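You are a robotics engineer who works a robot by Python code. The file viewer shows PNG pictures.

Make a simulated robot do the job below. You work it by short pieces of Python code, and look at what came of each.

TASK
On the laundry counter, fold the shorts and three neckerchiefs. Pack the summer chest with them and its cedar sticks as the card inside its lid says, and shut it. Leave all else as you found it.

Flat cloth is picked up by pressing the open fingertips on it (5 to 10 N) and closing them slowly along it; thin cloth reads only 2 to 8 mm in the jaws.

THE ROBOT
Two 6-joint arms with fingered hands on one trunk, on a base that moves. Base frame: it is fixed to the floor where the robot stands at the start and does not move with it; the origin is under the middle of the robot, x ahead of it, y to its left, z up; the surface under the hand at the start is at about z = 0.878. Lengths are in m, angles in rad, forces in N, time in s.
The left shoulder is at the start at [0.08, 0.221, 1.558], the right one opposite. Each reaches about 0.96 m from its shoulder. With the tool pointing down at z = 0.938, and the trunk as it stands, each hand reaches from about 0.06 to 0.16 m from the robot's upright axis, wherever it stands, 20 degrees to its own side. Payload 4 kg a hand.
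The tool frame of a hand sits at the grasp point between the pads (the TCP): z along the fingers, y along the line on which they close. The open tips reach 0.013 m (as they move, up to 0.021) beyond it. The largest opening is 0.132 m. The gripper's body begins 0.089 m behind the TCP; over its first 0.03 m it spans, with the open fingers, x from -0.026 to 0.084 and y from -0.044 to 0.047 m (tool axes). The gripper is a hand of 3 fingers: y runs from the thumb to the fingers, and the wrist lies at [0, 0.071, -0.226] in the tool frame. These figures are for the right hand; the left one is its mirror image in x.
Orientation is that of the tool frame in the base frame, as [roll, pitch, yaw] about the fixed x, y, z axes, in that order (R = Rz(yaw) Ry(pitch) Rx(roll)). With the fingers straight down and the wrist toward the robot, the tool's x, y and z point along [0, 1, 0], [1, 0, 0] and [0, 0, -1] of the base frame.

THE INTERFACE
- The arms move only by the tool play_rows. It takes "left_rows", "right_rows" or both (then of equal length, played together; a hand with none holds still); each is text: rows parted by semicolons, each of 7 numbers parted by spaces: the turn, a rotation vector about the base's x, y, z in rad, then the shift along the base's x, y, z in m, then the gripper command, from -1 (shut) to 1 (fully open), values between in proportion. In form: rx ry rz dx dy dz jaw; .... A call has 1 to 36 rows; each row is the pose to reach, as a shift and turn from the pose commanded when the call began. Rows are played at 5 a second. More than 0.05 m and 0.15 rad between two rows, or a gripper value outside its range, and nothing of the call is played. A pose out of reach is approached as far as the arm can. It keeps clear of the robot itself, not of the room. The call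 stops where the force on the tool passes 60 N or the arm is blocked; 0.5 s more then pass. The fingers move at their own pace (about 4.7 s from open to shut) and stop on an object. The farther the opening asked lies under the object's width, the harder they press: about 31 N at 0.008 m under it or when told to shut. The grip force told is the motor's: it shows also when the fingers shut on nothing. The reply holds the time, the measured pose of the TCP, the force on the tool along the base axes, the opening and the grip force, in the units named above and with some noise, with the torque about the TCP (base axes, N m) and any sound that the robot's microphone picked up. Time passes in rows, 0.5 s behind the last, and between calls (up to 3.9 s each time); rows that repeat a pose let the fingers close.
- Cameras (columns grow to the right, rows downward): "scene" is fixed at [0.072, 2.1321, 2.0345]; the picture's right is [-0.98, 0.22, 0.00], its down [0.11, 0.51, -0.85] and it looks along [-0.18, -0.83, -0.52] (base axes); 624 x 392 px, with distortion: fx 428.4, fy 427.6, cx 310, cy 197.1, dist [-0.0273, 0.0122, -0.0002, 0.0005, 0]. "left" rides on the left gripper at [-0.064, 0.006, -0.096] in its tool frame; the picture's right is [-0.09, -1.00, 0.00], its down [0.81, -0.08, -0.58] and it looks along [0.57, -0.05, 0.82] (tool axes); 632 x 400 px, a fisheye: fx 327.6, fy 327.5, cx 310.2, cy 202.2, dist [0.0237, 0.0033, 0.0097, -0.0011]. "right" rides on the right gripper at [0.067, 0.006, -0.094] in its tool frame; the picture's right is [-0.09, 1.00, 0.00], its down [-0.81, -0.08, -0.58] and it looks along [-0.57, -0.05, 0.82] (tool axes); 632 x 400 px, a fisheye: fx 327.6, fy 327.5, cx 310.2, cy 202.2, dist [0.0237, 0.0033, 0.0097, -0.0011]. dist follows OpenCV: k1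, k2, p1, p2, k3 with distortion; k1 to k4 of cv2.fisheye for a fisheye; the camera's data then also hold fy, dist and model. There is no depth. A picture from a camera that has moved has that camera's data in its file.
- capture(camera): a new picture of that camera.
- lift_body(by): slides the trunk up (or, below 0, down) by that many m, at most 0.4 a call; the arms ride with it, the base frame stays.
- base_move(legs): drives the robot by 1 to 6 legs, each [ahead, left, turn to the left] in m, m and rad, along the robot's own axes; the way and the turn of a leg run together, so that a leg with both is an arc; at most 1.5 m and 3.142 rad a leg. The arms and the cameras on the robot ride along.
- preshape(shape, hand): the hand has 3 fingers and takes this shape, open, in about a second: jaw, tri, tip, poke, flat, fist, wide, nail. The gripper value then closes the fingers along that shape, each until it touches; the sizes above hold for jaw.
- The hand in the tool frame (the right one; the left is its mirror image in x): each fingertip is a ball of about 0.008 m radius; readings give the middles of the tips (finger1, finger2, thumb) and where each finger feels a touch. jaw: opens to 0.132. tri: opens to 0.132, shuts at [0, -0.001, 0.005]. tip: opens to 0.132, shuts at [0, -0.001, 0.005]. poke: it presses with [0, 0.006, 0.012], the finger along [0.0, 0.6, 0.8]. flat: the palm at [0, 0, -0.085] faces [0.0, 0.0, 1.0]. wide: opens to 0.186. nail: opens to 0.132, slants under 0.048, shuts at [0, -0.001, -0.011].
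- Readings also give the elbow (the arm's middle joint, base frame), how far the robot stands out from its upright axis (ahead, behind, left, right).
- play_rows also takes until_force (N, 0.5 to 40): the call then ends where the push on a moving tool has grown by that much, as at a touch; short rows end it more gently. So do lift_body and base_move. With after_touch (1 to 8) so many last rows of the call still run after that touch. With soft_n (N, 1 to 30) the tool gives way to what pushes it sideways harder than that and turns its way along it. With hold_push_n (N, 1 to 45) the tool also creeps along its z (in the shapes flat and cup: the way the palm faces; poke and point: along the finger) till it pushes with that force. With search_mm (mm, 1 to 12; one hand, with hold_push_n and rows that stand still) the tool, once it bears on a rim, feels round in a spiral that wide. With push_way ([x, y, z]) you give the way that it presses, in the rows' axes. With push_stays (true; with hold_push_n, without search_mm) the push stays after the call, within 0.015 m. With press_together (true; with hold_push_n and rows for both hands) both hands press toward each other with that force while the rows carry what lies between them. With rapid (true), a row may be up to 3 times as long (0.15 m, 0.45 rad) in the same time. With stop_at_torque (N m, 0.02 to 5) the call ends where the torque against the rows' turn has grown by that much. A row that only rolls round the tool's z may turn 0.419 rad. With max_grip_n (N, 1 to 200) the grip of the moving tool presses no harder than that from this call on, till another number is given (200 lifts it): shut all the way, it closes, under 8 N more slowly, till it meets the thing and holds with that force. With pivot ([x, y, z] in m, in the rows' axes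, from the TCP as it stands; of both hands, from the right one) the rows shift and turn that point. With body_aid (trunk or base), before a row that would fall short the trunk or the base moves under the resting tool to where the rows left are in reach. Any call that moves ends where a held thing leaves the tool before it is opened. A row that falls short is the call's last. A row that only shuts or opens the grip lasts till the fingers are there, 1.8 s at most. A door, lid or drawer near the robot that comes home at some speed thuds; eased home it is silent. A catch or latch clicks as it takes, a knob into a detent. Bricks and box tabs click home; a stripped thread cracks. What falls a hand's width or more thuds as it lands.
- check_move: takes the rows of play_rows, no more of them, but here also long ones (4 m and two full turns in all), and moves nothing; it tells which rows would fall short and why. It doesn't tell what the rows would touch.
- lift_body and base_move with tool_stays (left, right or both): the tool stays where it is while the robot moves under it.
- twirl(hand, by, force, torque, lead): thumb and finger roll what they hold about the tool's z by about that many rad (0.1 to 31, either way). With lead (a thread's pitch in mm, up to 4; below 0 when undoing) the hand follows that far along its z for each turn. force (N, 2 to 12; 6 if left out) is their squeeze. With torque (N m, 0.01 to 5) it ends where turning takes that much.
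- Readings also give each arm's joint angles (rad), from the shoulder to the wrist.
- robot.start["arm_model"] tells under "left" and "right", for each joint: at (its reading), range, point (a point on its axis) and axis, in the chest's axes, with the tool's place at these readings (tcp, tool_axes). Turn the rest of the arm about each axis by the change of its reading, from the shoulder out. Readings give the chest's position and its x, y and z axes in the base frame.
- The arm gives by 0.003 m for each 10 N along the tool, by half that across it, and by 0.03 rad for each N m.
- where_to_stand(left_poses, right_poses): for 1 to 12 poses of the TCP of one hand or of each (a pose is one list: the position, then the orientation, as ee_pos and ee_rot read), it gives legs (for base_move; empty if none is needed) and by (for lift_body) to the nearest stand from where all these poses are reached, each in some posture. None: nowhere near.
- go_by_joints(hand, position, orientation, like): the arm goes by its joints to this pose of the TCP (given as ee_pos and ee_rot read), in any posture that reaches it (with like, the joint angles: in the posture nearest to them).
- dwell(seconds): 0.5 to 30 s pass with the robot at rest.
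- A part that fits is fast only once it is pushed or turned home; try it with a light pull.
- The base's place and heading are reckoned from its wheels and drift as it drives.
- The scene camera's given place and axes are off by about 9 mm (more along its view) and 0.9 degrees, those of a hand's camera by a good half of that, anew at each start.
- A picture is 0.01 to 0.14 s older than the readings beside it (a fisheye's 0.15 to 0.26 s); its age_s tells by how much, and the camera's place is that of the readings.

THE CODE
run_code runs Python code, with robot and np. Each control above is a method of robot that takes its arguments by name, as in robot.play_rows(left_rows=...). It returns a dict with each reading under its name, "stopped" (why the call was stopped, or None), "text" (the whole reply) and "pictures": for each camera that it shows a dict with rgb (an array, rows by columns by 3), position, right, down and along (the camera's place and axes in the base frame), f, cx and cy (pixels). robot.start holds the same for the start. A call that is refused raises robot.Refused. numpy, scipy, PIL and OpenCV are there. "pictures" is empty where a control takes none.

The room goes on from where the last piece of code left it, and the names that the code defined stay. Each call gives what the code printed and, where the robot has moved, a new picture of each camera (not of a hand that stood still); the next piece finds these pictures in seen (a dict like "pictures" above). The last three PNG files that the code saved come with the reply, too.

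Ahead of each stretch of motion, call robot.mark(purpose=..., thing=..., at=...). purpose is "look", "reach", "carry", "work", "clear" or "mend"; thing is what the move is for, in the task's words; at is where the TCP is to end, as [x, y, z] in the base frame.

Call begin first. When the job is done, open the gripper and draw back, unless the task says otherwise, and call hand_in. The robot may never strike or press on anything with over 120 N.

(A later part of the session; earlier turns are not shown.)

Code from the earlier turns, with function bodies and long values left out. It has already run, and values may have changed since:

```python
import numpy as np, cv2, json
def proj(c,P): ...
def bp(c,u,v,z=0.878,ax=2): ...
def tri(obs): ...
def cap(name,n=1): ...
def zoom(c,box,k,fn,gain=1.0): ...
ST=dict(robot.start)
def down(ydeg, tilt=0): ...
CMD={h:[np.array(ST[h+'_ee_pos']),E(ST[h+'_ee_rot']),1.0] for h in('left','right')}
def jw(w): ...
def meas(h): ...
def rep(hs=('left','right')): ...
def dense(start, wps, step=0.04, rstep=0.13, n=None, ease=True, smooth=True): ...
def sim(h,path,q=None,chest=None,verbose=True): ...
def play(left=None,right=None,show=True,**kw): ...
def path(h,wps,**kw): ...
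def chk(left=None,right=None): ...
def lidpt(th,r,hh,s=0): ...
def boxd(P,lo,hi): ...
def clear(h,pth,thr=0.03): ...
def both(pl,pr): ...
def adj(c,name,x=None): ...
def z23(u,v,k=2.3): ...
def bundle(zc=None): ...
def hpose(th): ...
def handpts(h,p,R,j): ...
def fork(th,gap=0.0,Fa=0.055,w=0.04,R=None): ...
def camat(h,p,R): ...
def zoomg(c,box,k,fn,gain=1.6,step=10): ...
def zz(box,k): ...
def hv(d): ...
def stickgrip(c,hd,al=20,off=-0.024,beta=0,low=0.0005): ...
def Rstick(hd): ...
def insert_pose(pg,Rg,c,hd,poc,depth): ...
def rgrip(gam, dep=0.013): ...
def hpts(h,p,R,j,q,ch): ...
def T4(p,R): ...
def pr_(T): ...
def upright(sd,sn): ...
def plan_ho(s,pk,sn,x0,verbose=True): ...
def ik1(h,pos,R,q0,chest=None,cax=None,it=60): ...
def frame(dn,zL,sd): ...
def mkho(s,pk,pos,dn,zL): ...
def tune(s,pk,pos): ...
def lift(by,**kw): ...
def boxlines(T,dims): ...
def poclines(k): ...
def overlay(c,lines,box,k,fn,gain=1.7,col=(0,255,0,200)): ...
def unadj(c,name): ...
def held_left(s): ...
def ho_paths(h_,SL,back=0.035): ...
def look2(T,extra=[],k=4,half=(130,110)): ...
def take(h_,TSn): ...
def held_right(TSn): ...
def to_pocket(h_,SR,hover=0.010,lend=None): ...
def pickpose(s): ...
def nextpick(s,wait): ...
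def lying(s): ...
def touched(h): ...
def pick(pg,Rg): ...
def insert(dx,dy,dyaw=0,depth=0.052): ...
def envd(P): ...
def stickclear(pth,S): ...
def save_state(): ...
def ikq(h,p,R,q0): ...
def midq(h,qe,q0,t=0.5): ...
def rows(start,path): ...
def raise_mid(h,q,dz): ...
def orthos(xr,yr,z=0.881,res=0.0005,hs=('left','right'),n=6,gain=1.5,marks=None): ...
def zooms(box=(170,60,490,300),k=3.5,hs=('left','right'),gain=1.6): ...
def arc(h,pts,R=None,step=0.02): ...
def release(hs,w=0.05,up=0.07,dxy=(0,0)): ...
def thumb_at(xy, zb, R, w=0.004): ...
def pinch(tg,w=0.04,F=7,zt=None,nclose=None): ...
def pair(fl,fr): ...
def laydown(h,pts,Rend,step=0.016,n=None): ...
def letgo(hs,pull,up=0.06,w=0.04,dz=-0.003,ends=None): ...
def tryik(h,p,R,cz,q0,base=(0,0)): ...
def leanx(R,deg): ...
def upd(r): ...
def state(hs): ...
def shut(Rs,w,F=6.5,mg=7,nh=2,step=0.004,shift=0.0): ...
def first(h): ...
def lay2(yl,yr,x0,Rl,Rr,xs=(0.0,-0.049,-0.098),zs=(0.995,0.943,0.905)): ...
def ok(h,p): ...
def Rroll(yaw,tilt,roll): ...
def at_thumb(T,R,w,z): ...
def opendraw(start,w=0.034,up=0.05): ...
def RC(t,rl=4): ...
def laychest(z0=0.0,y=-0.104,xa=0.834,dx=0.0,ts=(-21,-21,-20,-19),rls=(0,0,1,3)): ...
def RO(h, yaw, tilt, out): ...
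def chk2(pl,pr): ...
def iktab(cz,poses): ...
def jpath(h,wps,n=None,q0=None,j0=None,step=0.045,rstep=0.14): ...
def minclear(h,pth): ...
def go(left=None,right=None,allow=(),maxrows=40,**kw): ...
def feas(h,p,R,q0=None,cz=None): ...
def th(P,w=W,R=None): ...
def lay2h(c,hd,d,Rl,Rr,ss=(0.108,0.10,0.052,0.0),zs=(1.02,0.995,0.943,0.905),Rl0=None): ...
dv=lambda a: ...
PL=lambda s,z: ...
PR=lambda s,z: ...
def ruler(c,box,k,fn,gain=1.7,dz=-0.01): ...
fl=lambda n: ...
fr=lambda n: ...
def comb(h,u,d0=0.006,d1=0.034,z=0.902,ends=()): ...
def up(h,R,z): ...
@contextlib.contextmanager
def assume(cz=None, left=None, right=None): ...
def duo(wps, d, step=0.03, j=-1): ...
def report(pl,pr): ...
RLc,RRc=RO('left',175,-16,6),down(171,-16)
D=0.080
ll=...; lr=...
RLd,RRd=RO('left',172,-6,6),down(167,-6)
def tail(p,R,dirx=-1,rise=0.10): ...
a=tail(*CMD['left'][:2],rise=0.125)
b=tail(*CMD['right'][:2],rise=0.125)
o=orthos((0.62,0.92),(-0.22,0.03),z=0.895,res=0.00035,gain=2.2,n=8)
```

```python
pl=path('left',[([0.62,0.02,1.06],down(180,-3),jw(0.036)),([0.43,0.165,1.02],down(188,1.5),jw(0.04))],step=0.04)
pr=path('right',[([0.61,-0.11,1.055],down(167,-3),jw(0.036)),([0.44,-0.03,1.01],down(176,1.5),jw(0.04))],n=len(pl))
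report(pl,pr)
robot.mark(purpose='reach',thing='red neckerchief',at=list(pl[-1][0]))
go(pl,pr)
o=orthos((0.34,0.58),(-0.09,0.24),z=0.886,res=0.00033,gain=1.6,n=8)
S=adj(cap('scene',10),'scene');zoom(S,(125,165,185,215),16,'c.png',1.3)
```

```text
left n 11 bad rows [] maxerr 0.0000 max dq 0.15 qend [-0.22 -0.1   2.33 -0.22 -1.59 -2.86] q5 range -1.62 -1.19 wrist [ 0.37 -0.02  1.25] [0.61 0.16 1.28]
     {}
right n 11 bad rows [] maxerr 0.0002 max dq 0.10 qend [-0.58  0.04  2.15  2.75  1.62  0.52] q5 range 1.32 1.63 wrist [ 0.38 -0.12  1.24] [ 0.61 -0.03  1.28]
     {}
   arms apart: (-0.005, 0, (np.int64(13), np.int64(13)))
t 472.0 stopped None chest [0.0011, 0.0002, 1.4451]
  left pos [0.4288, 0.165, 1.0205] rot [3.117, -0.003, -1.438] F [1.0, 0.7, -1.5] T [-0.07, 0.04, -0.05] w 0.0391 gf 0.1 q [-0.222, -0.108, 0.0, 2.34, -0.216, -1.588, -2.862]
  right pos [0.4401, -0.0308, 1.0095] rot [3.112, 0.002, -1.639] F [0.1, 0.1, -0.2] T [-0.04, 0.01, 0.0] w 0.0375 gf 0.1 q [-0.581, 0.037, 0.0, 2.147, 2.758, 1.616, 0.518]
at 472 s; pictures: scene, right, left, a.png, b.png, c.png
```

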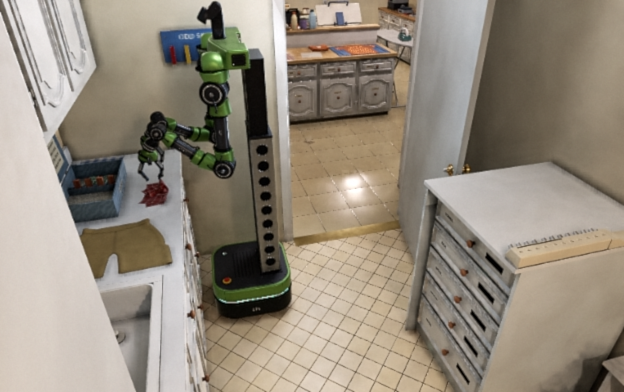

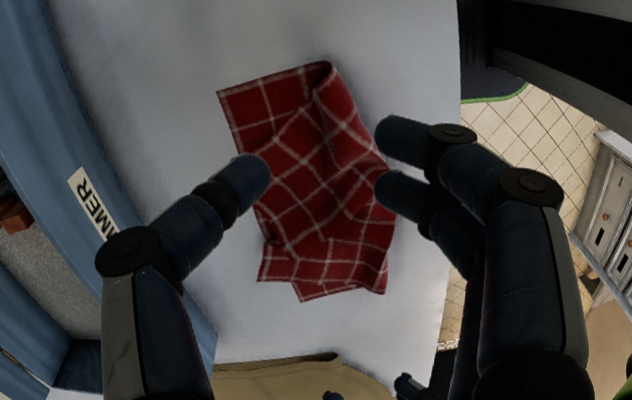

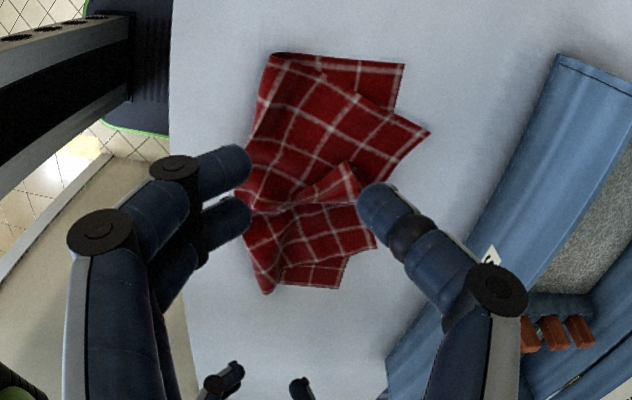

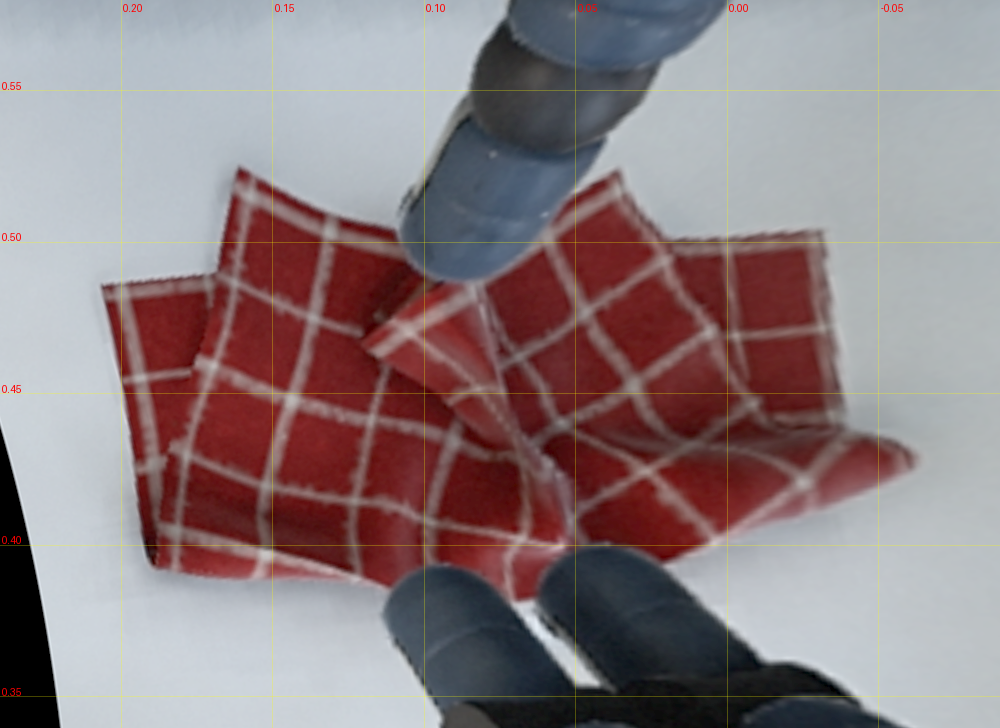

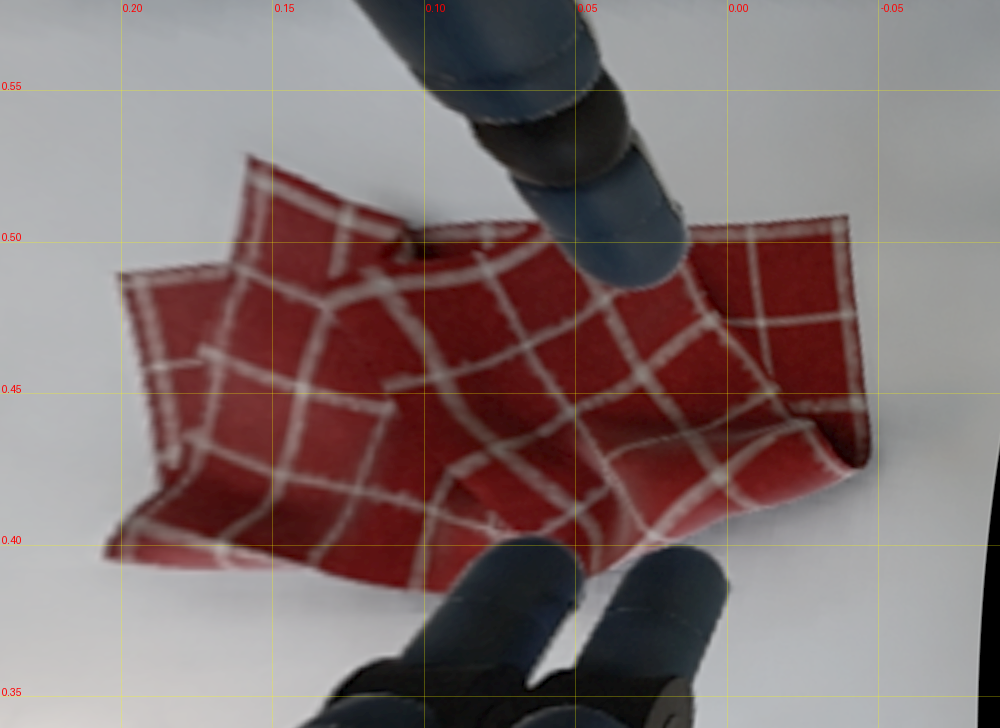

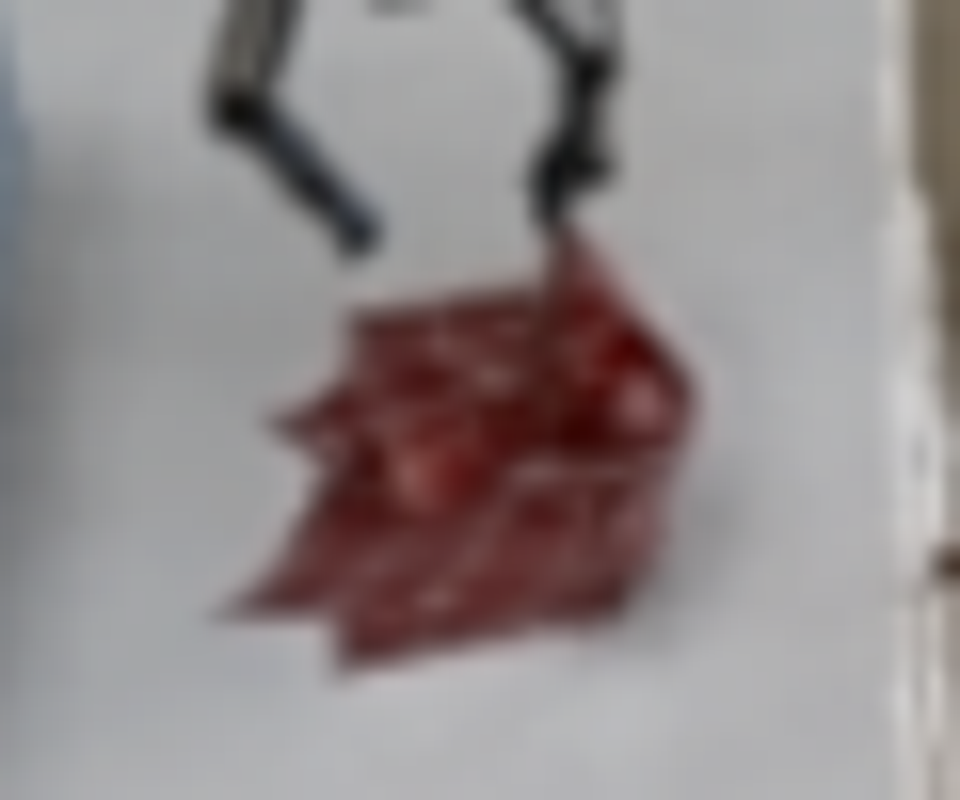

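```python
cL=tri([(o['left'],*proj(o['left'],np.array([[0.5245,0.161,0.886]]))[0]),(o['right'],*proj(o['right'],np.array([[0.5285,0.158,0.886]]))[0])]);print(cL)
print(ST['left_fingertips'],ST['right_fingertips'])
TH=np.array([0,-0.026,0.0035])
def thumb_at(xy,R,zb=0.8825): return np.r_[xy,zb+0.008]-R@TH
RLt,RRt=down(186,12),down(172,12);w=0.036
tl,tr=(0.5165,0.1515),(0.514,0.0365)
pl=path('left',[(thumb_at(tl,RLt,0.92),RLt,jw(w)),(thumb_at(tl,RLt,0.893),RLt,jw(w))],step=0.03)
pr=path('right',[(thumb_at(tr,RRt,0.925),RRt,jw(w)),(thumb_at(tr,RRt,0.893),RRt,jw(w))],n=len(pl))
report(pl,pr);print(chk2(pl,pr))
with assume(None,pl,pr):
    a=path('left',[(thumb_at((0.518,0.186),RLt),RLt,jw(w))],n=8);b=path('right',[(thumb_at((0.536,0.006),RRt),RRt,jw(w)),(thumb_at((0.545,-0.031),RRt),RRt,jw(w))],n=8);report(a,b)
```

```text
(array([0.5276, 0.16  , 0.8834]), [0.0017478250422267166, 0.001748259756294057])
[[-0.0116, 0.0278, 0.0052], [0.0127, 0.0281, 0.005], [-0.0003, -0.0284, 0.0044]] [[0.0119, 0.0271, 0.0053], [-0.012, 0.0272, 0.0052], [0.0, -0.0276, 0.0041]]
left n 6 bad rows [] maxerr 0.0000 max dq 0.12 qend [-0.19  0.06  1.83 -0.14 -1.43 -2.86] q5 range -1.59 -1.43 wrist [0.38 0.15 1.15] [0.47 0.15 1.24]
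     {'counter': 0.015}
right n 6 bad rows [] maxerr 0.0000 max dq 0.14 qend [-0.6   0.25  1.59  2.82  1.47  0.71] q5 range 1.47 1.62 wrist [ 0.39 -0.01  1.15] [0.47 0.04 1.23]
     {'counter': 0.015}
   arms apart: (-0.0, 5, (np.int64(13), np.int64(13)))
every row is in reach
left n 8 bad rows [] maxerr 0.0000 max dq 0.01 qend [-0.1   0.05  1.82 -0.1  -1.39 -2.94] q5 range -1.42 -1.39 wrist [0.47 0.15 1.13] [0.47 0.18 1.14]
     {'counter': 0.004}
right n 8 bad rows [6, 7] maxerr 0.0065 max dq 0.02 qend [-0.44  0.23  1.59  2.86  1.4   0.57] q5 range 1.4 1.46 wrist [ 0.47 -0.02  1.13] [0.5  0.04 1.14]
     {'counter': 0.004}
   arms apart: (0.006, 0, (np.int64(13), np.int64(13)))
at 472 s; pictures: scene
```

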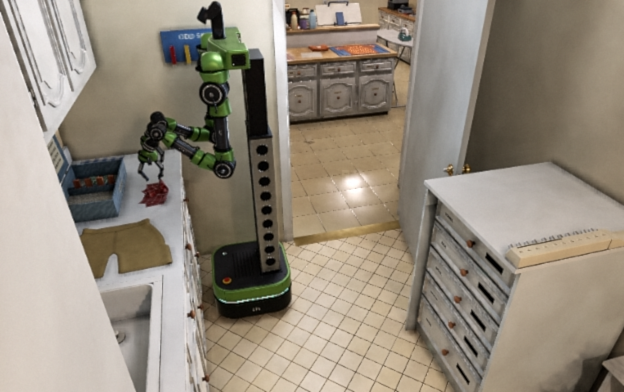

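```python
RRt=down(166,11);RLt=down(186,11);TH=np.array([0,-0.0265,0.004])
pl=path('left',[(thumb_at(tl,RLt,0.92),RLt,jw(w)),(thumb_at(tl,RLt,0.890),RLt,jw(w))],step=0.03)
pr=path('right',[(thumb_at(tr,RRt,0.925),RRt,jw(w)),(thumb_at(tr,RRt,0.890),RRt,jw(w))],n=len(pl))
print(chk2(pl,pr))
robot.mark(purpose='mend',thing='red neckerchief',at=list(pl[-1][0]))
go(pl,pr)
def tips(h):
    p,R=meas(h);return p+np.array(ST[h+'_fingertips'])@R.T
print(tips('left').round(4),tips('right').round(4))
o=orthos((0.40,0.58),(-0.06,0.22),z=0.883,res=0.00028,gain=1.6,n=8,marks=[tips('left')[2],tips('right')[2]])
```

```text
every row is in reach
t 473.7 stopped None chest [0.0015, 0.0003, 1.4451]
  left pos [0.4911, 0.1488, 0.9069] rot [2.948, -0.003, -1.467] F [0.6, 0.2, -2.0] T [-0.02, 0.04, -0.03] w 0.0361 gf 0.0 q [-0.19, 0.044, 0.0, 1.843, -0.141, -1.401, -2.857]
  right pos [0.4895, 0.0418, 0.9059] rot [2.948, -0.007, -1.816] F [0.2, -0.1, 0.6] T [0.01, 0.03, 0.02] w 0.0354 gf 0.0 q [-0.614, 0.248, 0.0, 1.581, 2.761, 1.492, 0.822]
[[0.4629 0.1576 0.9076]
 [0.466  0.1342 0.9071]
 [0.5168 0.151  0.8981]] [[0.4598 0.037  0.906 ]
 [0.4655 0.0602 0.9059]
 [0.5139 0.0357 0.8968]]
at 474 s; pictures: scene, right, left, a.png, b.png
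```

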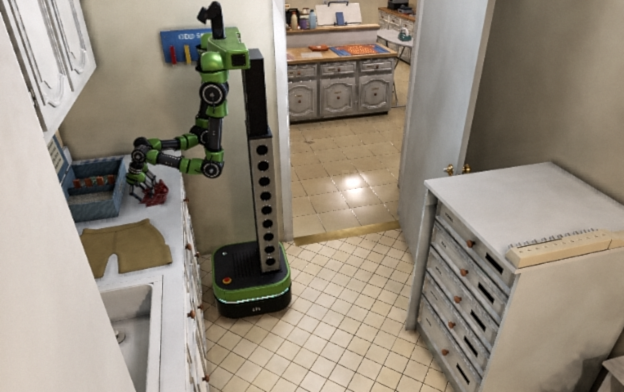

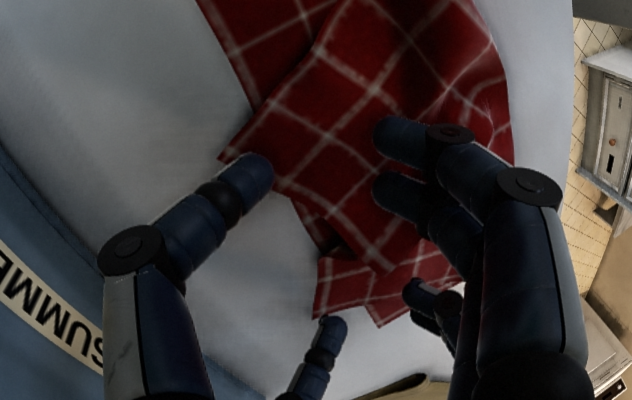

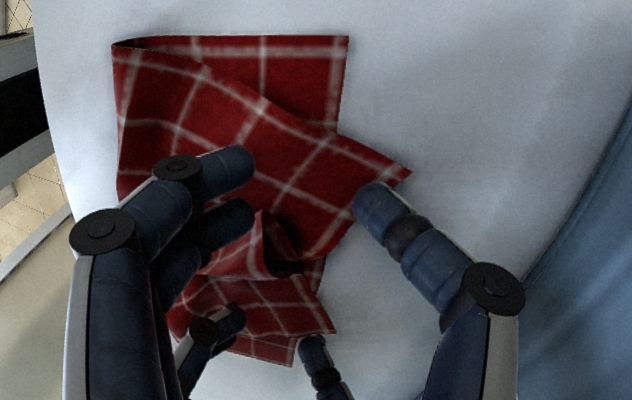

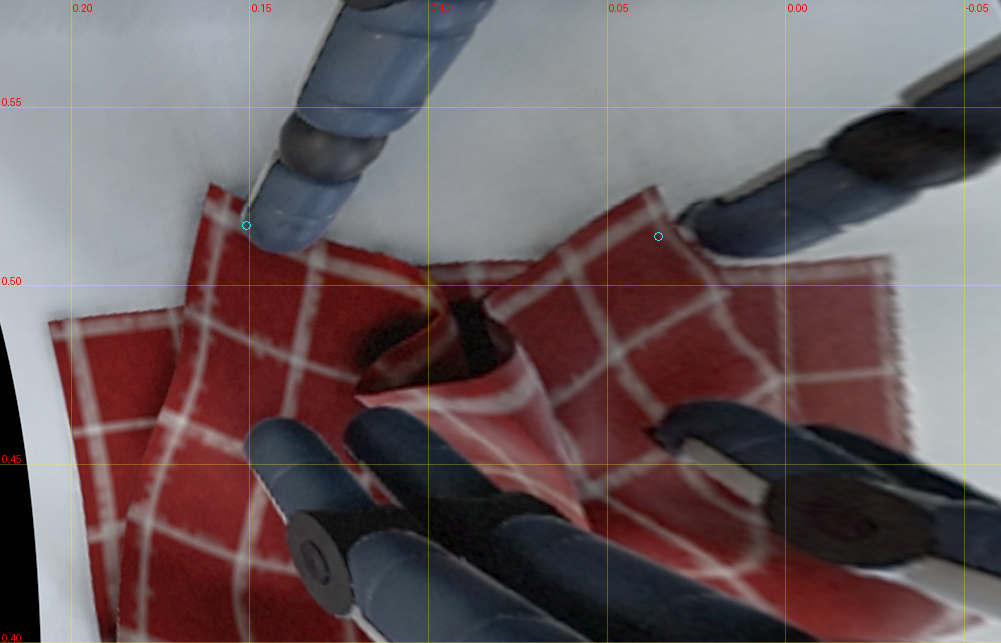

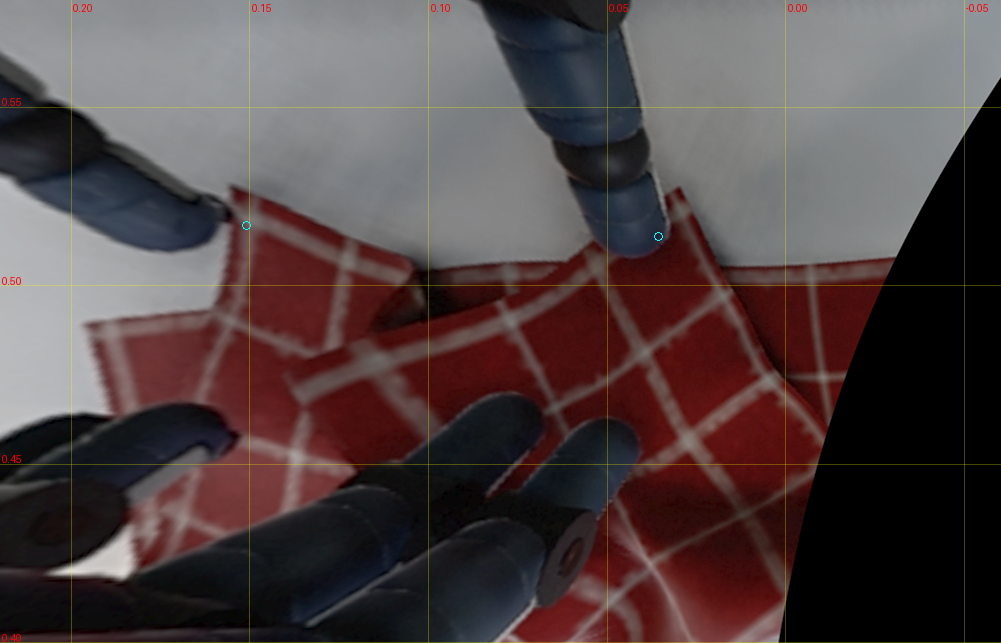

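```python
tl,tr=(0.516,0.1515),(0.516,0.0345)
go(path('left',[(thumb_at(tl,RLt,0.8815),RLt,jw(w))],n=2),path('right',[(thumb_at(tr,RRt,0.8815),RRt,jw(w))],n=2),show=False)
a=[CMD['left']]*3+path('left',[(thumb_at((0.519,0.186),RLt,0.8815),RLt,jw(w))],n=9)
b=[CMD['right']]*3+path('right',[(thumb_at((0.537,0.005),RRt,0.8815),RRt,jw(w)),(thumb_at((0.547,-0.031),RRt,0.8815),RRt,jw(w))],n=9)
robot.mark(purpose='mend',thing='red neckerchief',at=list(b[-1][0]))
go(a,b,hold_push_n=3)
o=orthos((0.37,0.59),(-0.08,0.23),z=0.881,res=0.0003,gain=1.6,n=8,marks=[tips('left')[2],tips('right')[2]])
```

```text
t 477.4 stopped None chest [0.0004, 0.0003, 1.4451]
  left pos [0.4929, 0.1828, 0.8982] rot [2.957, -0.003, -1.469] F [-0.6, -1.1, 5.1] T [-0.02, -0.23, -0.07] w 0.0363 gf 0.1 q [-0.103, 0.028, 0.0, 1.834, -0.099, -1.36, -2.939]
  right pos [0.5225, -0.0247, 0.8975] rot [2.955, -0.002, -1.811] F [-0.9, 2.2, 6.0] T [-0.03, -0.12, 0.06] w 0.0375 gf 0.0 q [-0.454, 0.227, 0.0, 1.585, 2.817, 1.412, 0.682]
at 477 s; pictures: scene, right, left, a.png, b.png
```

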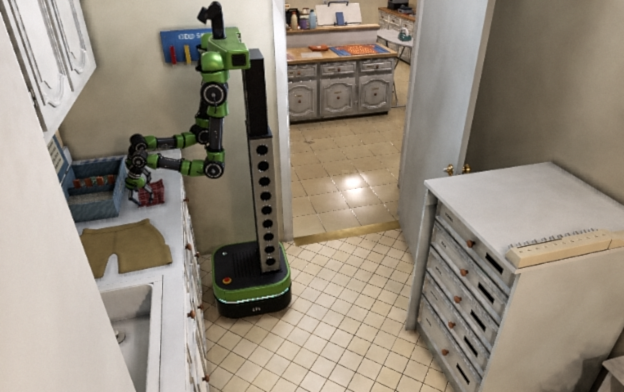

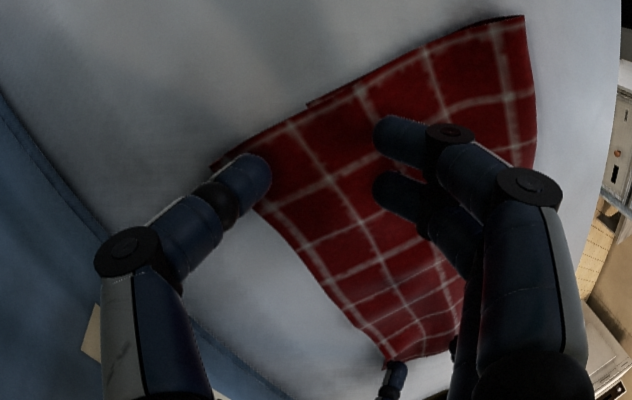

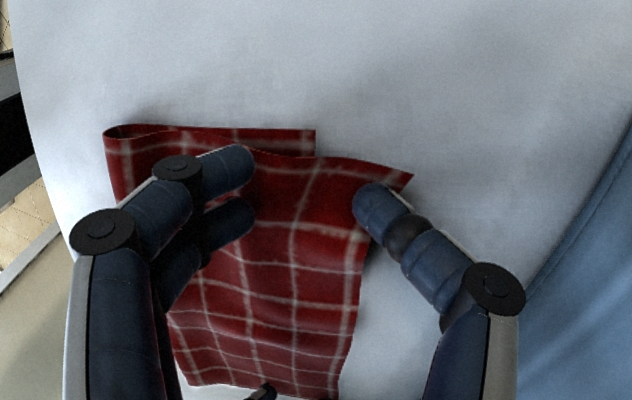

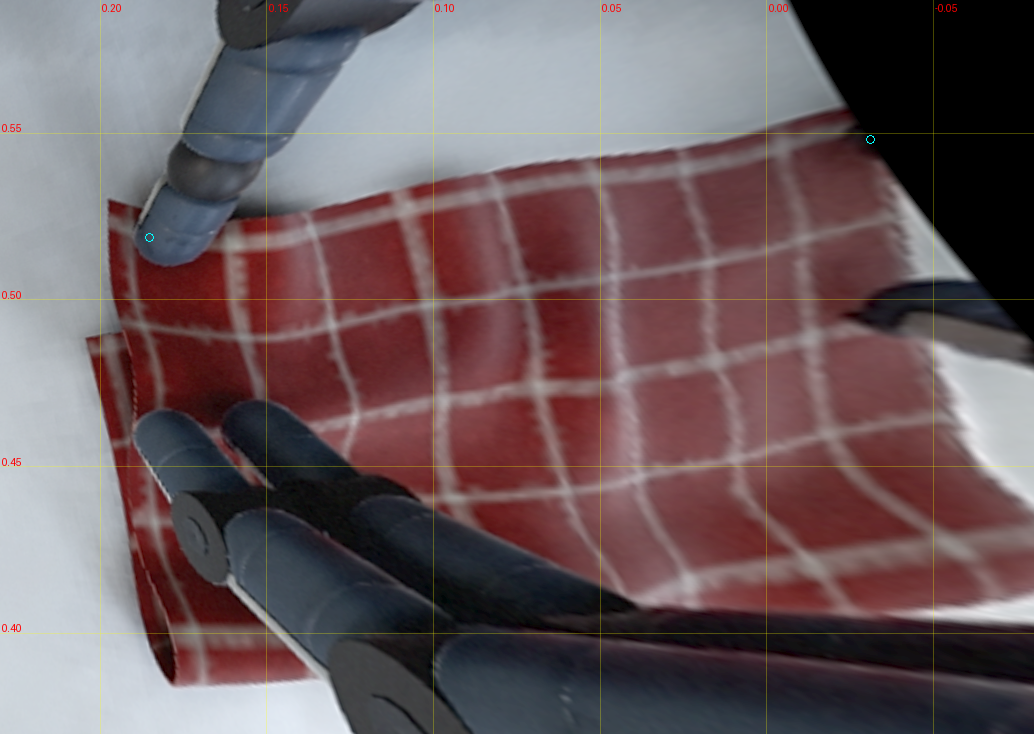

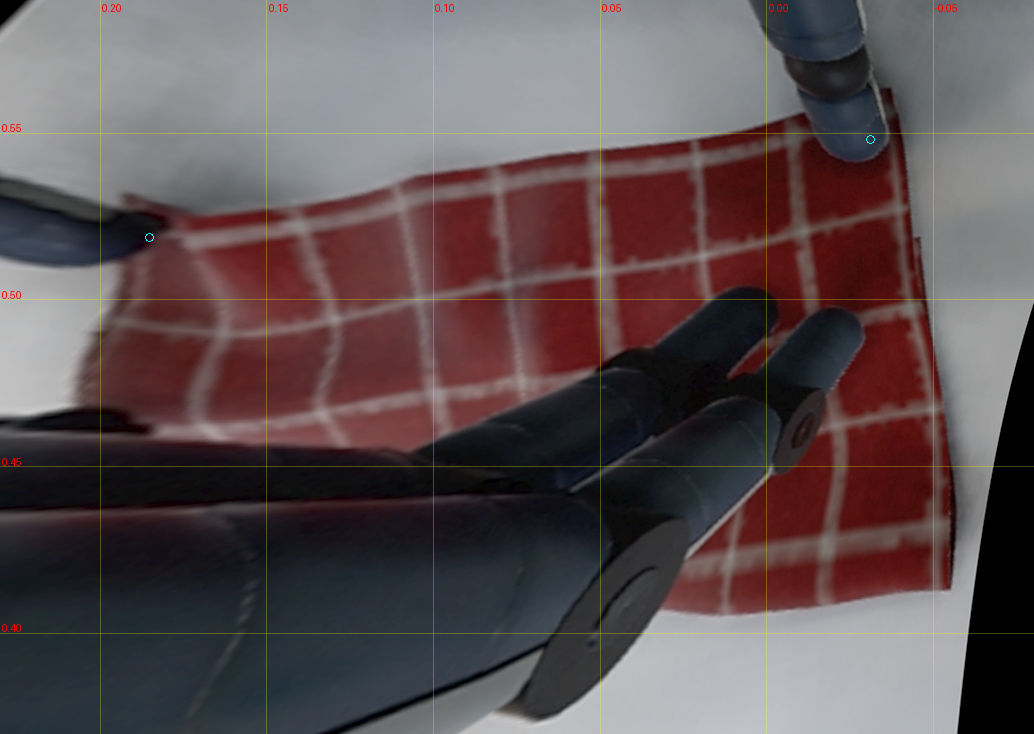

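```python
qr=np.array(ST['right_joint angles'])
print([(yaw,feas('right',np.array([0.527,-0.019,0.893]),down(yaw,1.5),qr)) for yaw in (176,180,184)])
print([(yaw,feas('right',np.array([0.41,-0.03,0.97]),down(yaw,1.5),qr)) for yaw in (176,180,184)])
w=0.033;RL,RR=down(184,1.5),down(178,1.5)
gl=np.array([0.4935,0.1725,0]);gr=np.array([0.5255,-0.0175,0])
pl=path('left',[(CMD['left'][0]+[0,-0.002,0.008],down(186,8),jw(w)),(gl+[0,0,0.902],RL,jw(w)),(gl+[0,0,0.8955],RL,jw(w))],n=5)
pr=path('right',[(CMD['right'][0]+[0,0.001,0.008],down(169,8),jw(w)),(gr+[0,0,0.902],RR,jw(w)),(gr+[0,0,0.8955],RR,jw(w))],n=5)
robot.mark(purpose='reach',thing='red neckerchief',at=list(pl[-1][0]))
go(pl,pr)
o=orthos((0.40,0.59),(-0.08,0.23),z=0.881,res=0.0003,gain=1.6,n=8,marks=list(tips('left'))+list(tips('right')))
```

```text
[(176, [-0.49, 0.15, 1.65, 2.78, 1.23, 0.58]), (180, [-0.48, 0.15, 1.66, 2.83, 1.21, 0.51]), (184, None)]
[(176, [-0.63, -0.07, 2.14, 2.73, 1.53, 0.6]), (180, [-0.62, -0.08, 2.14, 2.77, 1.5, 0.54]), (184, [-0.61, -0.08, 2.15, 2.82, 1.47, 0.47])]
t 478.8 stopped None chest [0.0012, 0.0002, 1.4451]
  left pos [0.4934, 0.1734, 0.8936] rot [3.11, -0.002, -1.499] F [0.5, -0.4, -0.6] T [0.06, 0.02, -0.03] w 0.0338 gf 0.1 q [-0.147, -0.066, 0.0, 1.902, -0.143, -1.185, -2.915]
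  right pos [0.5255, -0.0186, 0.8937] rot [3.108, 0.0, -1.606] F [0.3, -0.1, 2.6] T [-0.1, 0.01, -0.02] w 0.0322 gf 0.2 q [-0.492, 0.145, 0.0, 1.66, 2.805, 1.229, 0.546]
at 479 s; pictures: scene, right, left, a.png, b.png
```

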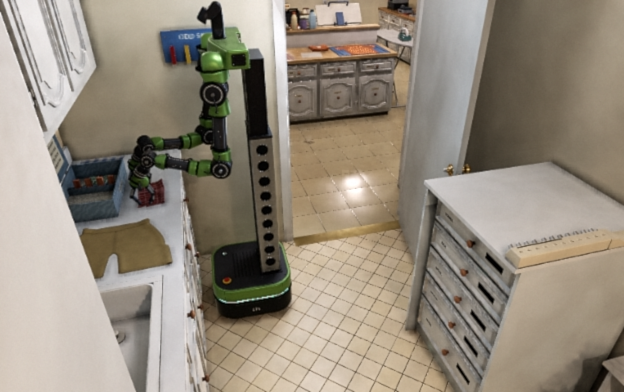

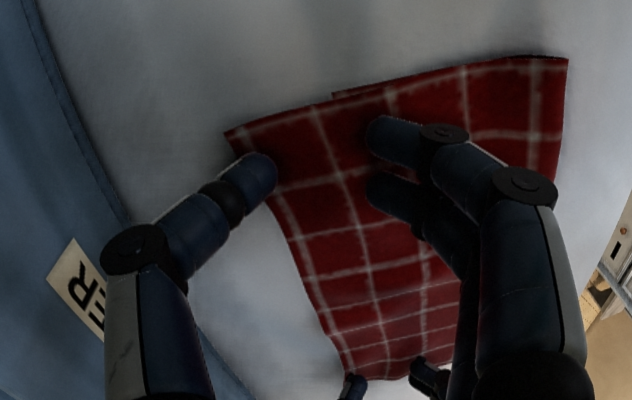

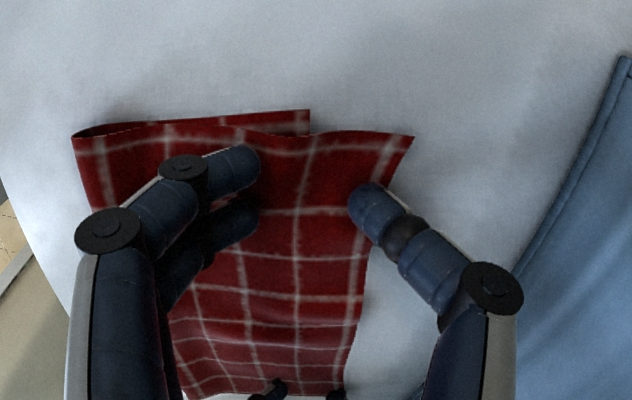

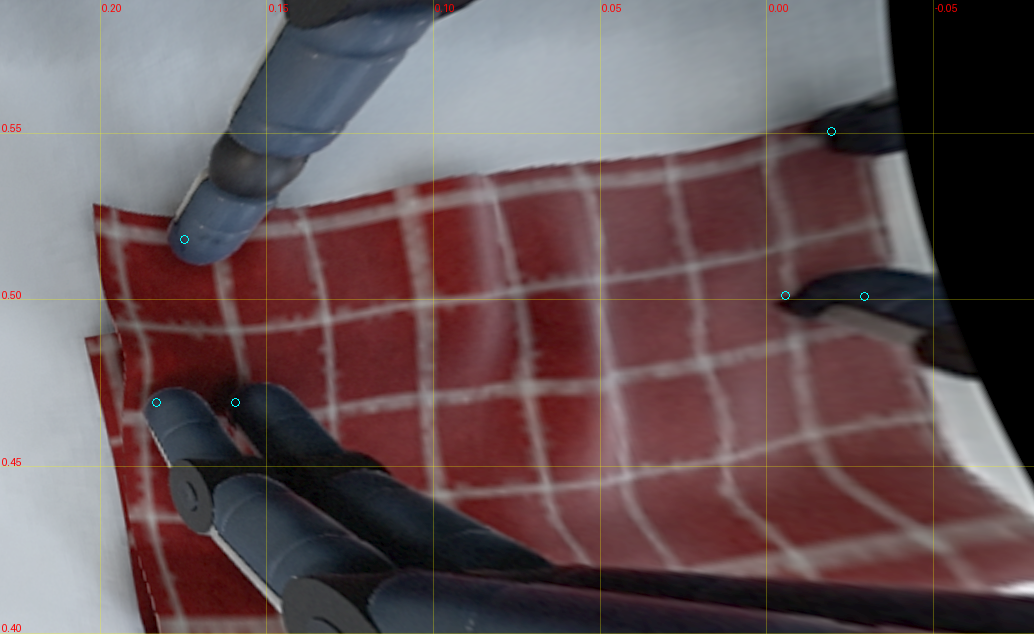

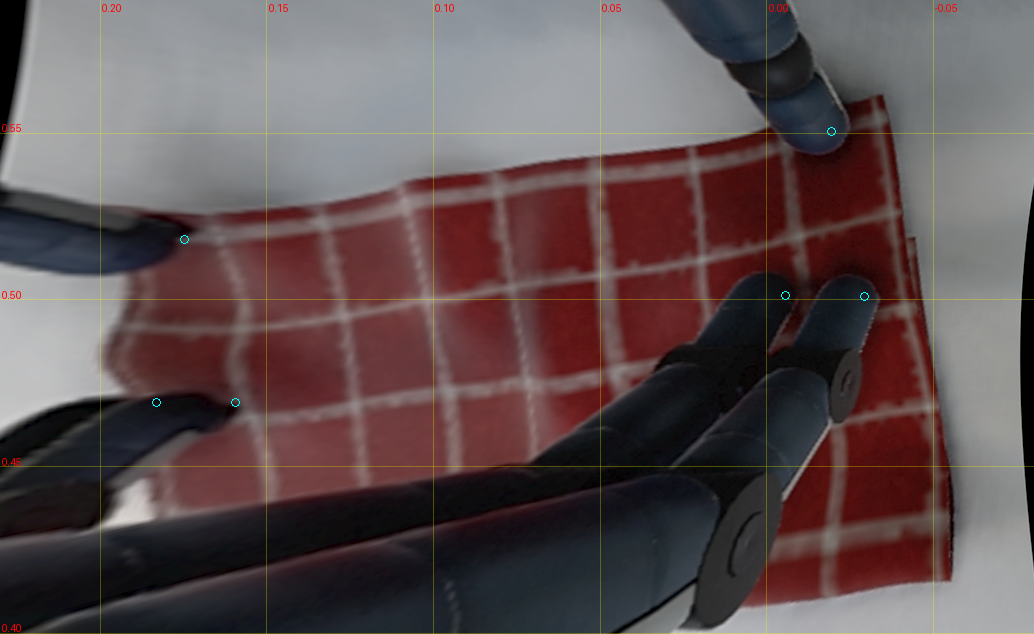

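```python
robot.mark(purpose='reach',thing='red neckerchief',at=list(gl+[0,0,0.893]))
r=shut({'left':RL,'right':RR},w,F=6.0,mg=7,nh=2)
assert not r['stopped']
u=np.array([np.cos(np.radians(188)),np.sin(np.radians(188)),0])
def peel(h,R):
    a=first(h);p=np.r_[CMD[h][0][:2],0];return a+dense(a[-1],[(p+u*0.008+[0,0,0.915],R,-1),(p+u*0.035+[0,0,0.945],R,-1)],step=0.014)
pl,pr=peel('left',RL),peel('right',RR)
robot.mark(purpose='work',thing='red neckerchief',at=list(pl[-1][0]))
go(pl,pr,max_grip_n=22,allow=('counter',))
o=zooms((40,40,520,400),2.2)
```

```text
stopped: None
  left z [0.4928, 0.1729, 0.8911] F [-0.5, -1.2, 4.0] w 0.0124 gf 7.0 [[-0.0129, 0.0098, 0.0029], [0.0119, 0.0099, 0.0031], [-0.0001, -0.009, 0.0005]] {'left_mean force': [-0.54, -0.39, 5.36]}
  right z [0.5248, -0.0178, 0.8911] F [0.2, 0.9, 6.3] w 0.0087 gf 6.8 [[0.0123, 0.0072, 0.0035], [-0.0114, 0.0083, 0.0026], [-0.0003, -0.0088, 0.0019]] {'right_mean force': [-0.03, 0.22, 5.16]}
t 484.9 stopped None chest [0.0012, 0.0002, 1.4451]
  left pos [0.4583, 0.1681, 0.9428] rot [3.112, 0.007, -1.501] F [0.4, -1.2, -2.1] T [-0.05, -0.08, -0.06] w 0.0032 gf 22.1 q [-0.185, -0.126, 0.0, 2.11, -0.168, -1.335, -2.904]
  right pos [0.4899, -0.0232, 0.942] rot [3.114, -0.002, -1.607] F [0.2, 1.7, 0.0] T [0.0, 0.07, 0.02] w 0.0069 gf 22.3 q [-0.525, 0.08, 0.0, 1.881, 2.798, 1.382, 0.524]
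at 485 s; pictures: scene, right, left, a.png, b.png
```

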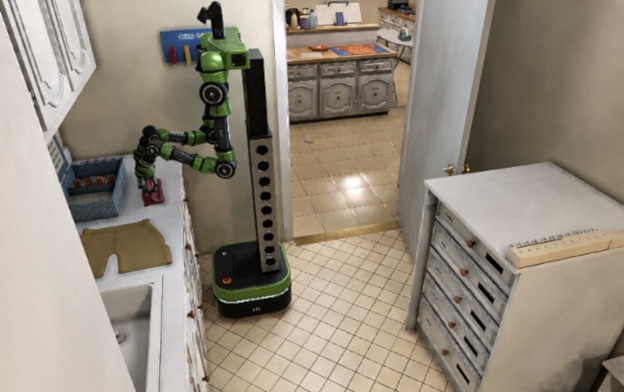

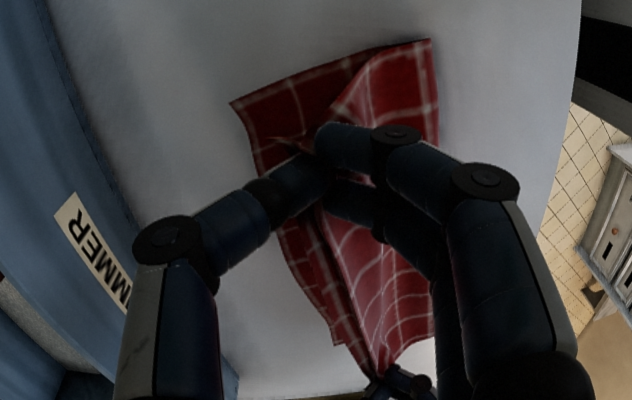

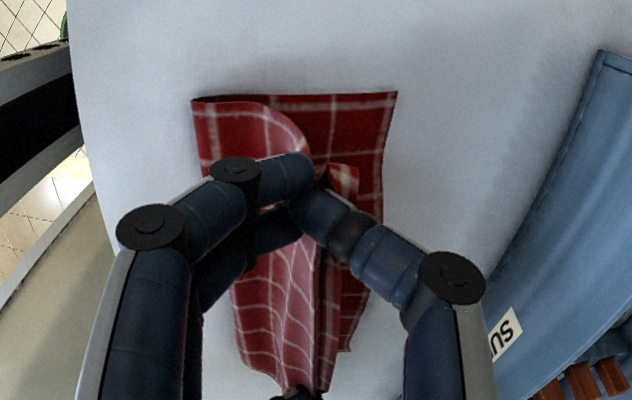

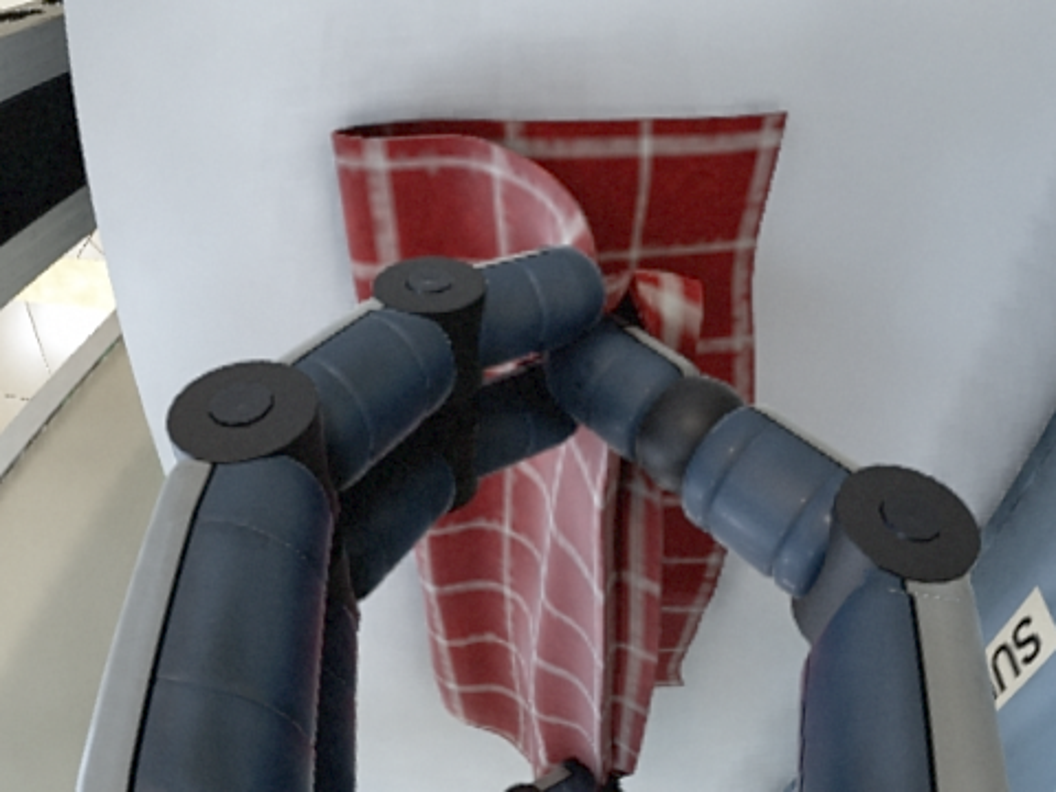

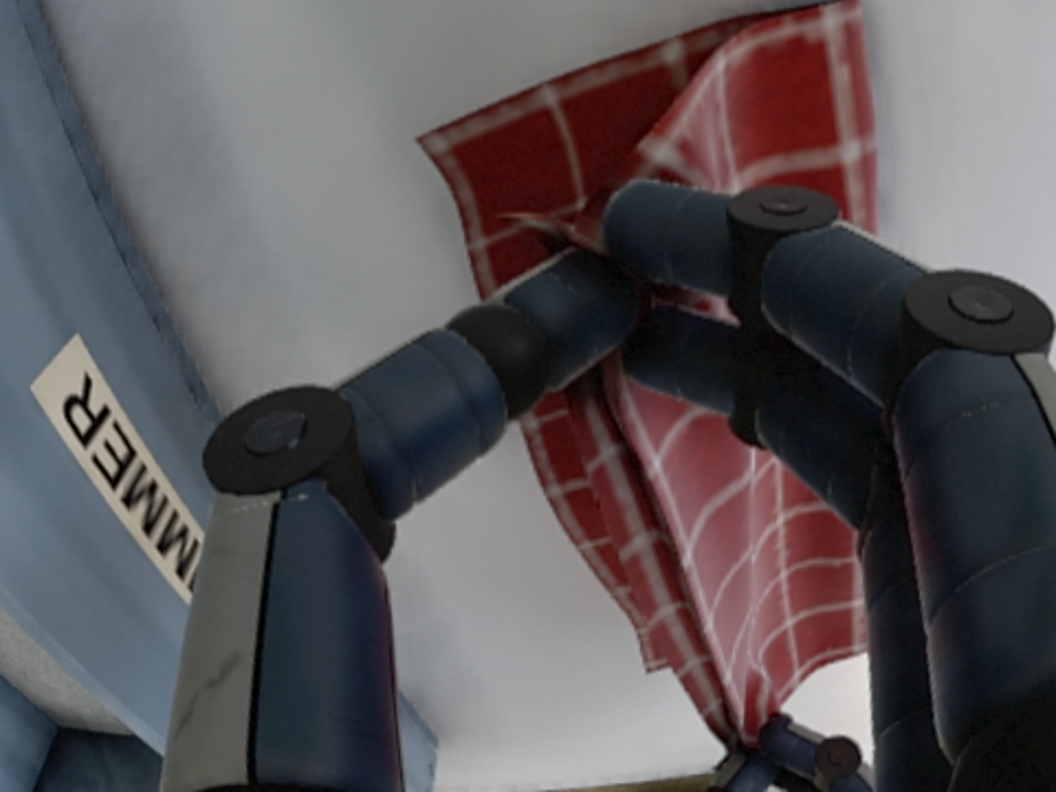

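```python
BL=bp(o['left'],40+786/2.2,40+113/2.2,0.881);BR=bp(o['right'],40+417/2.2,40+137/2.2,0.881)
print(BL,BR,bp(o['left'],40+333/2.2,40+132/2.2,0.888),bp(o['right'],40+860/2.2,40+2/2.2,0.888))
e=(BL-BR)/np.linalg.norm(BL-BR);u=np.array([-e[1],e[0],0]);print(u,np.degrees(np.arctan2(u[1],u[0])))
for h in('left','right'):
    p=CMD[h][0];print(h,'s',(p-BR)@u,'t',(p-BR)@e)
```

```text
[0.4968 0.2016 0.881 ] [ 0.5341 -0.0375  0.881 ] [0.3952 0.1819 0.888 ] [ 0.4304 -0.0594  0.888 ]
[-0.988  -0.1543  0.    ] -171.12482760217517
left s 0.04334656017330857 t 0.21474584006119996
right s 0.041151330229398764 t 0.021392094388939027
at 485 s; pictures: none, as the robot has not moved
```

```python
Q=lambda s,t,z:np.r_[(BR+u*s+e*t)[:2],z]
sz=[(0.075,0.966),(0.11,0.974),(0.136,0.967)];sz2=[(0.10,0.956),(0.066,0.932),(0.044,0.905)]
def relay(h,R,t):
    a=path(h,[(Q(s,t,z),R,-1) for s,z in sz],step=0.014,n=9)
    return a+dense(a[-1],[(Q(s,t,z),R,-1) for s,z in sz2],step=0.014,n=10)
pl,pr=relay('left',RL,0.2145),relay('right',RR,0.0232)
go(pl,pr)
o=orthos((0.35,0.57),(-0.09,0.23),z=0.882,res=0.0003,gain=1.6,n=8,marks=[BL,BR])
```

```text
t 489.1 stopped None chest [0.0012, 0.0001, 1.4451]
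  left pos [0.4579, 0.1674, 0.9032] rot [3.11, 0.005, -1.499] F [-0.9, -1.2, -0.7] T [0.08, -0.21, -0.03] w 0.0025 gf 21.9 q [-0.187, -0.152, 0.0, 2.016, -0.173, -1.22, -2.88]
  right pos [0.4871, -0.0219, 0.9024] rot [3.112, -0.002, -1.607] F [0.1, 0.7, 0.6] T [-0.04, 0.04, 0.0] w 0.0069 gf 22.4 q [-0.532, 0.054, 0.0, 1.796, 2.786, 1.281, 0.569]
at 489 s; pictures: scene, right, left, a.png, b.png
```

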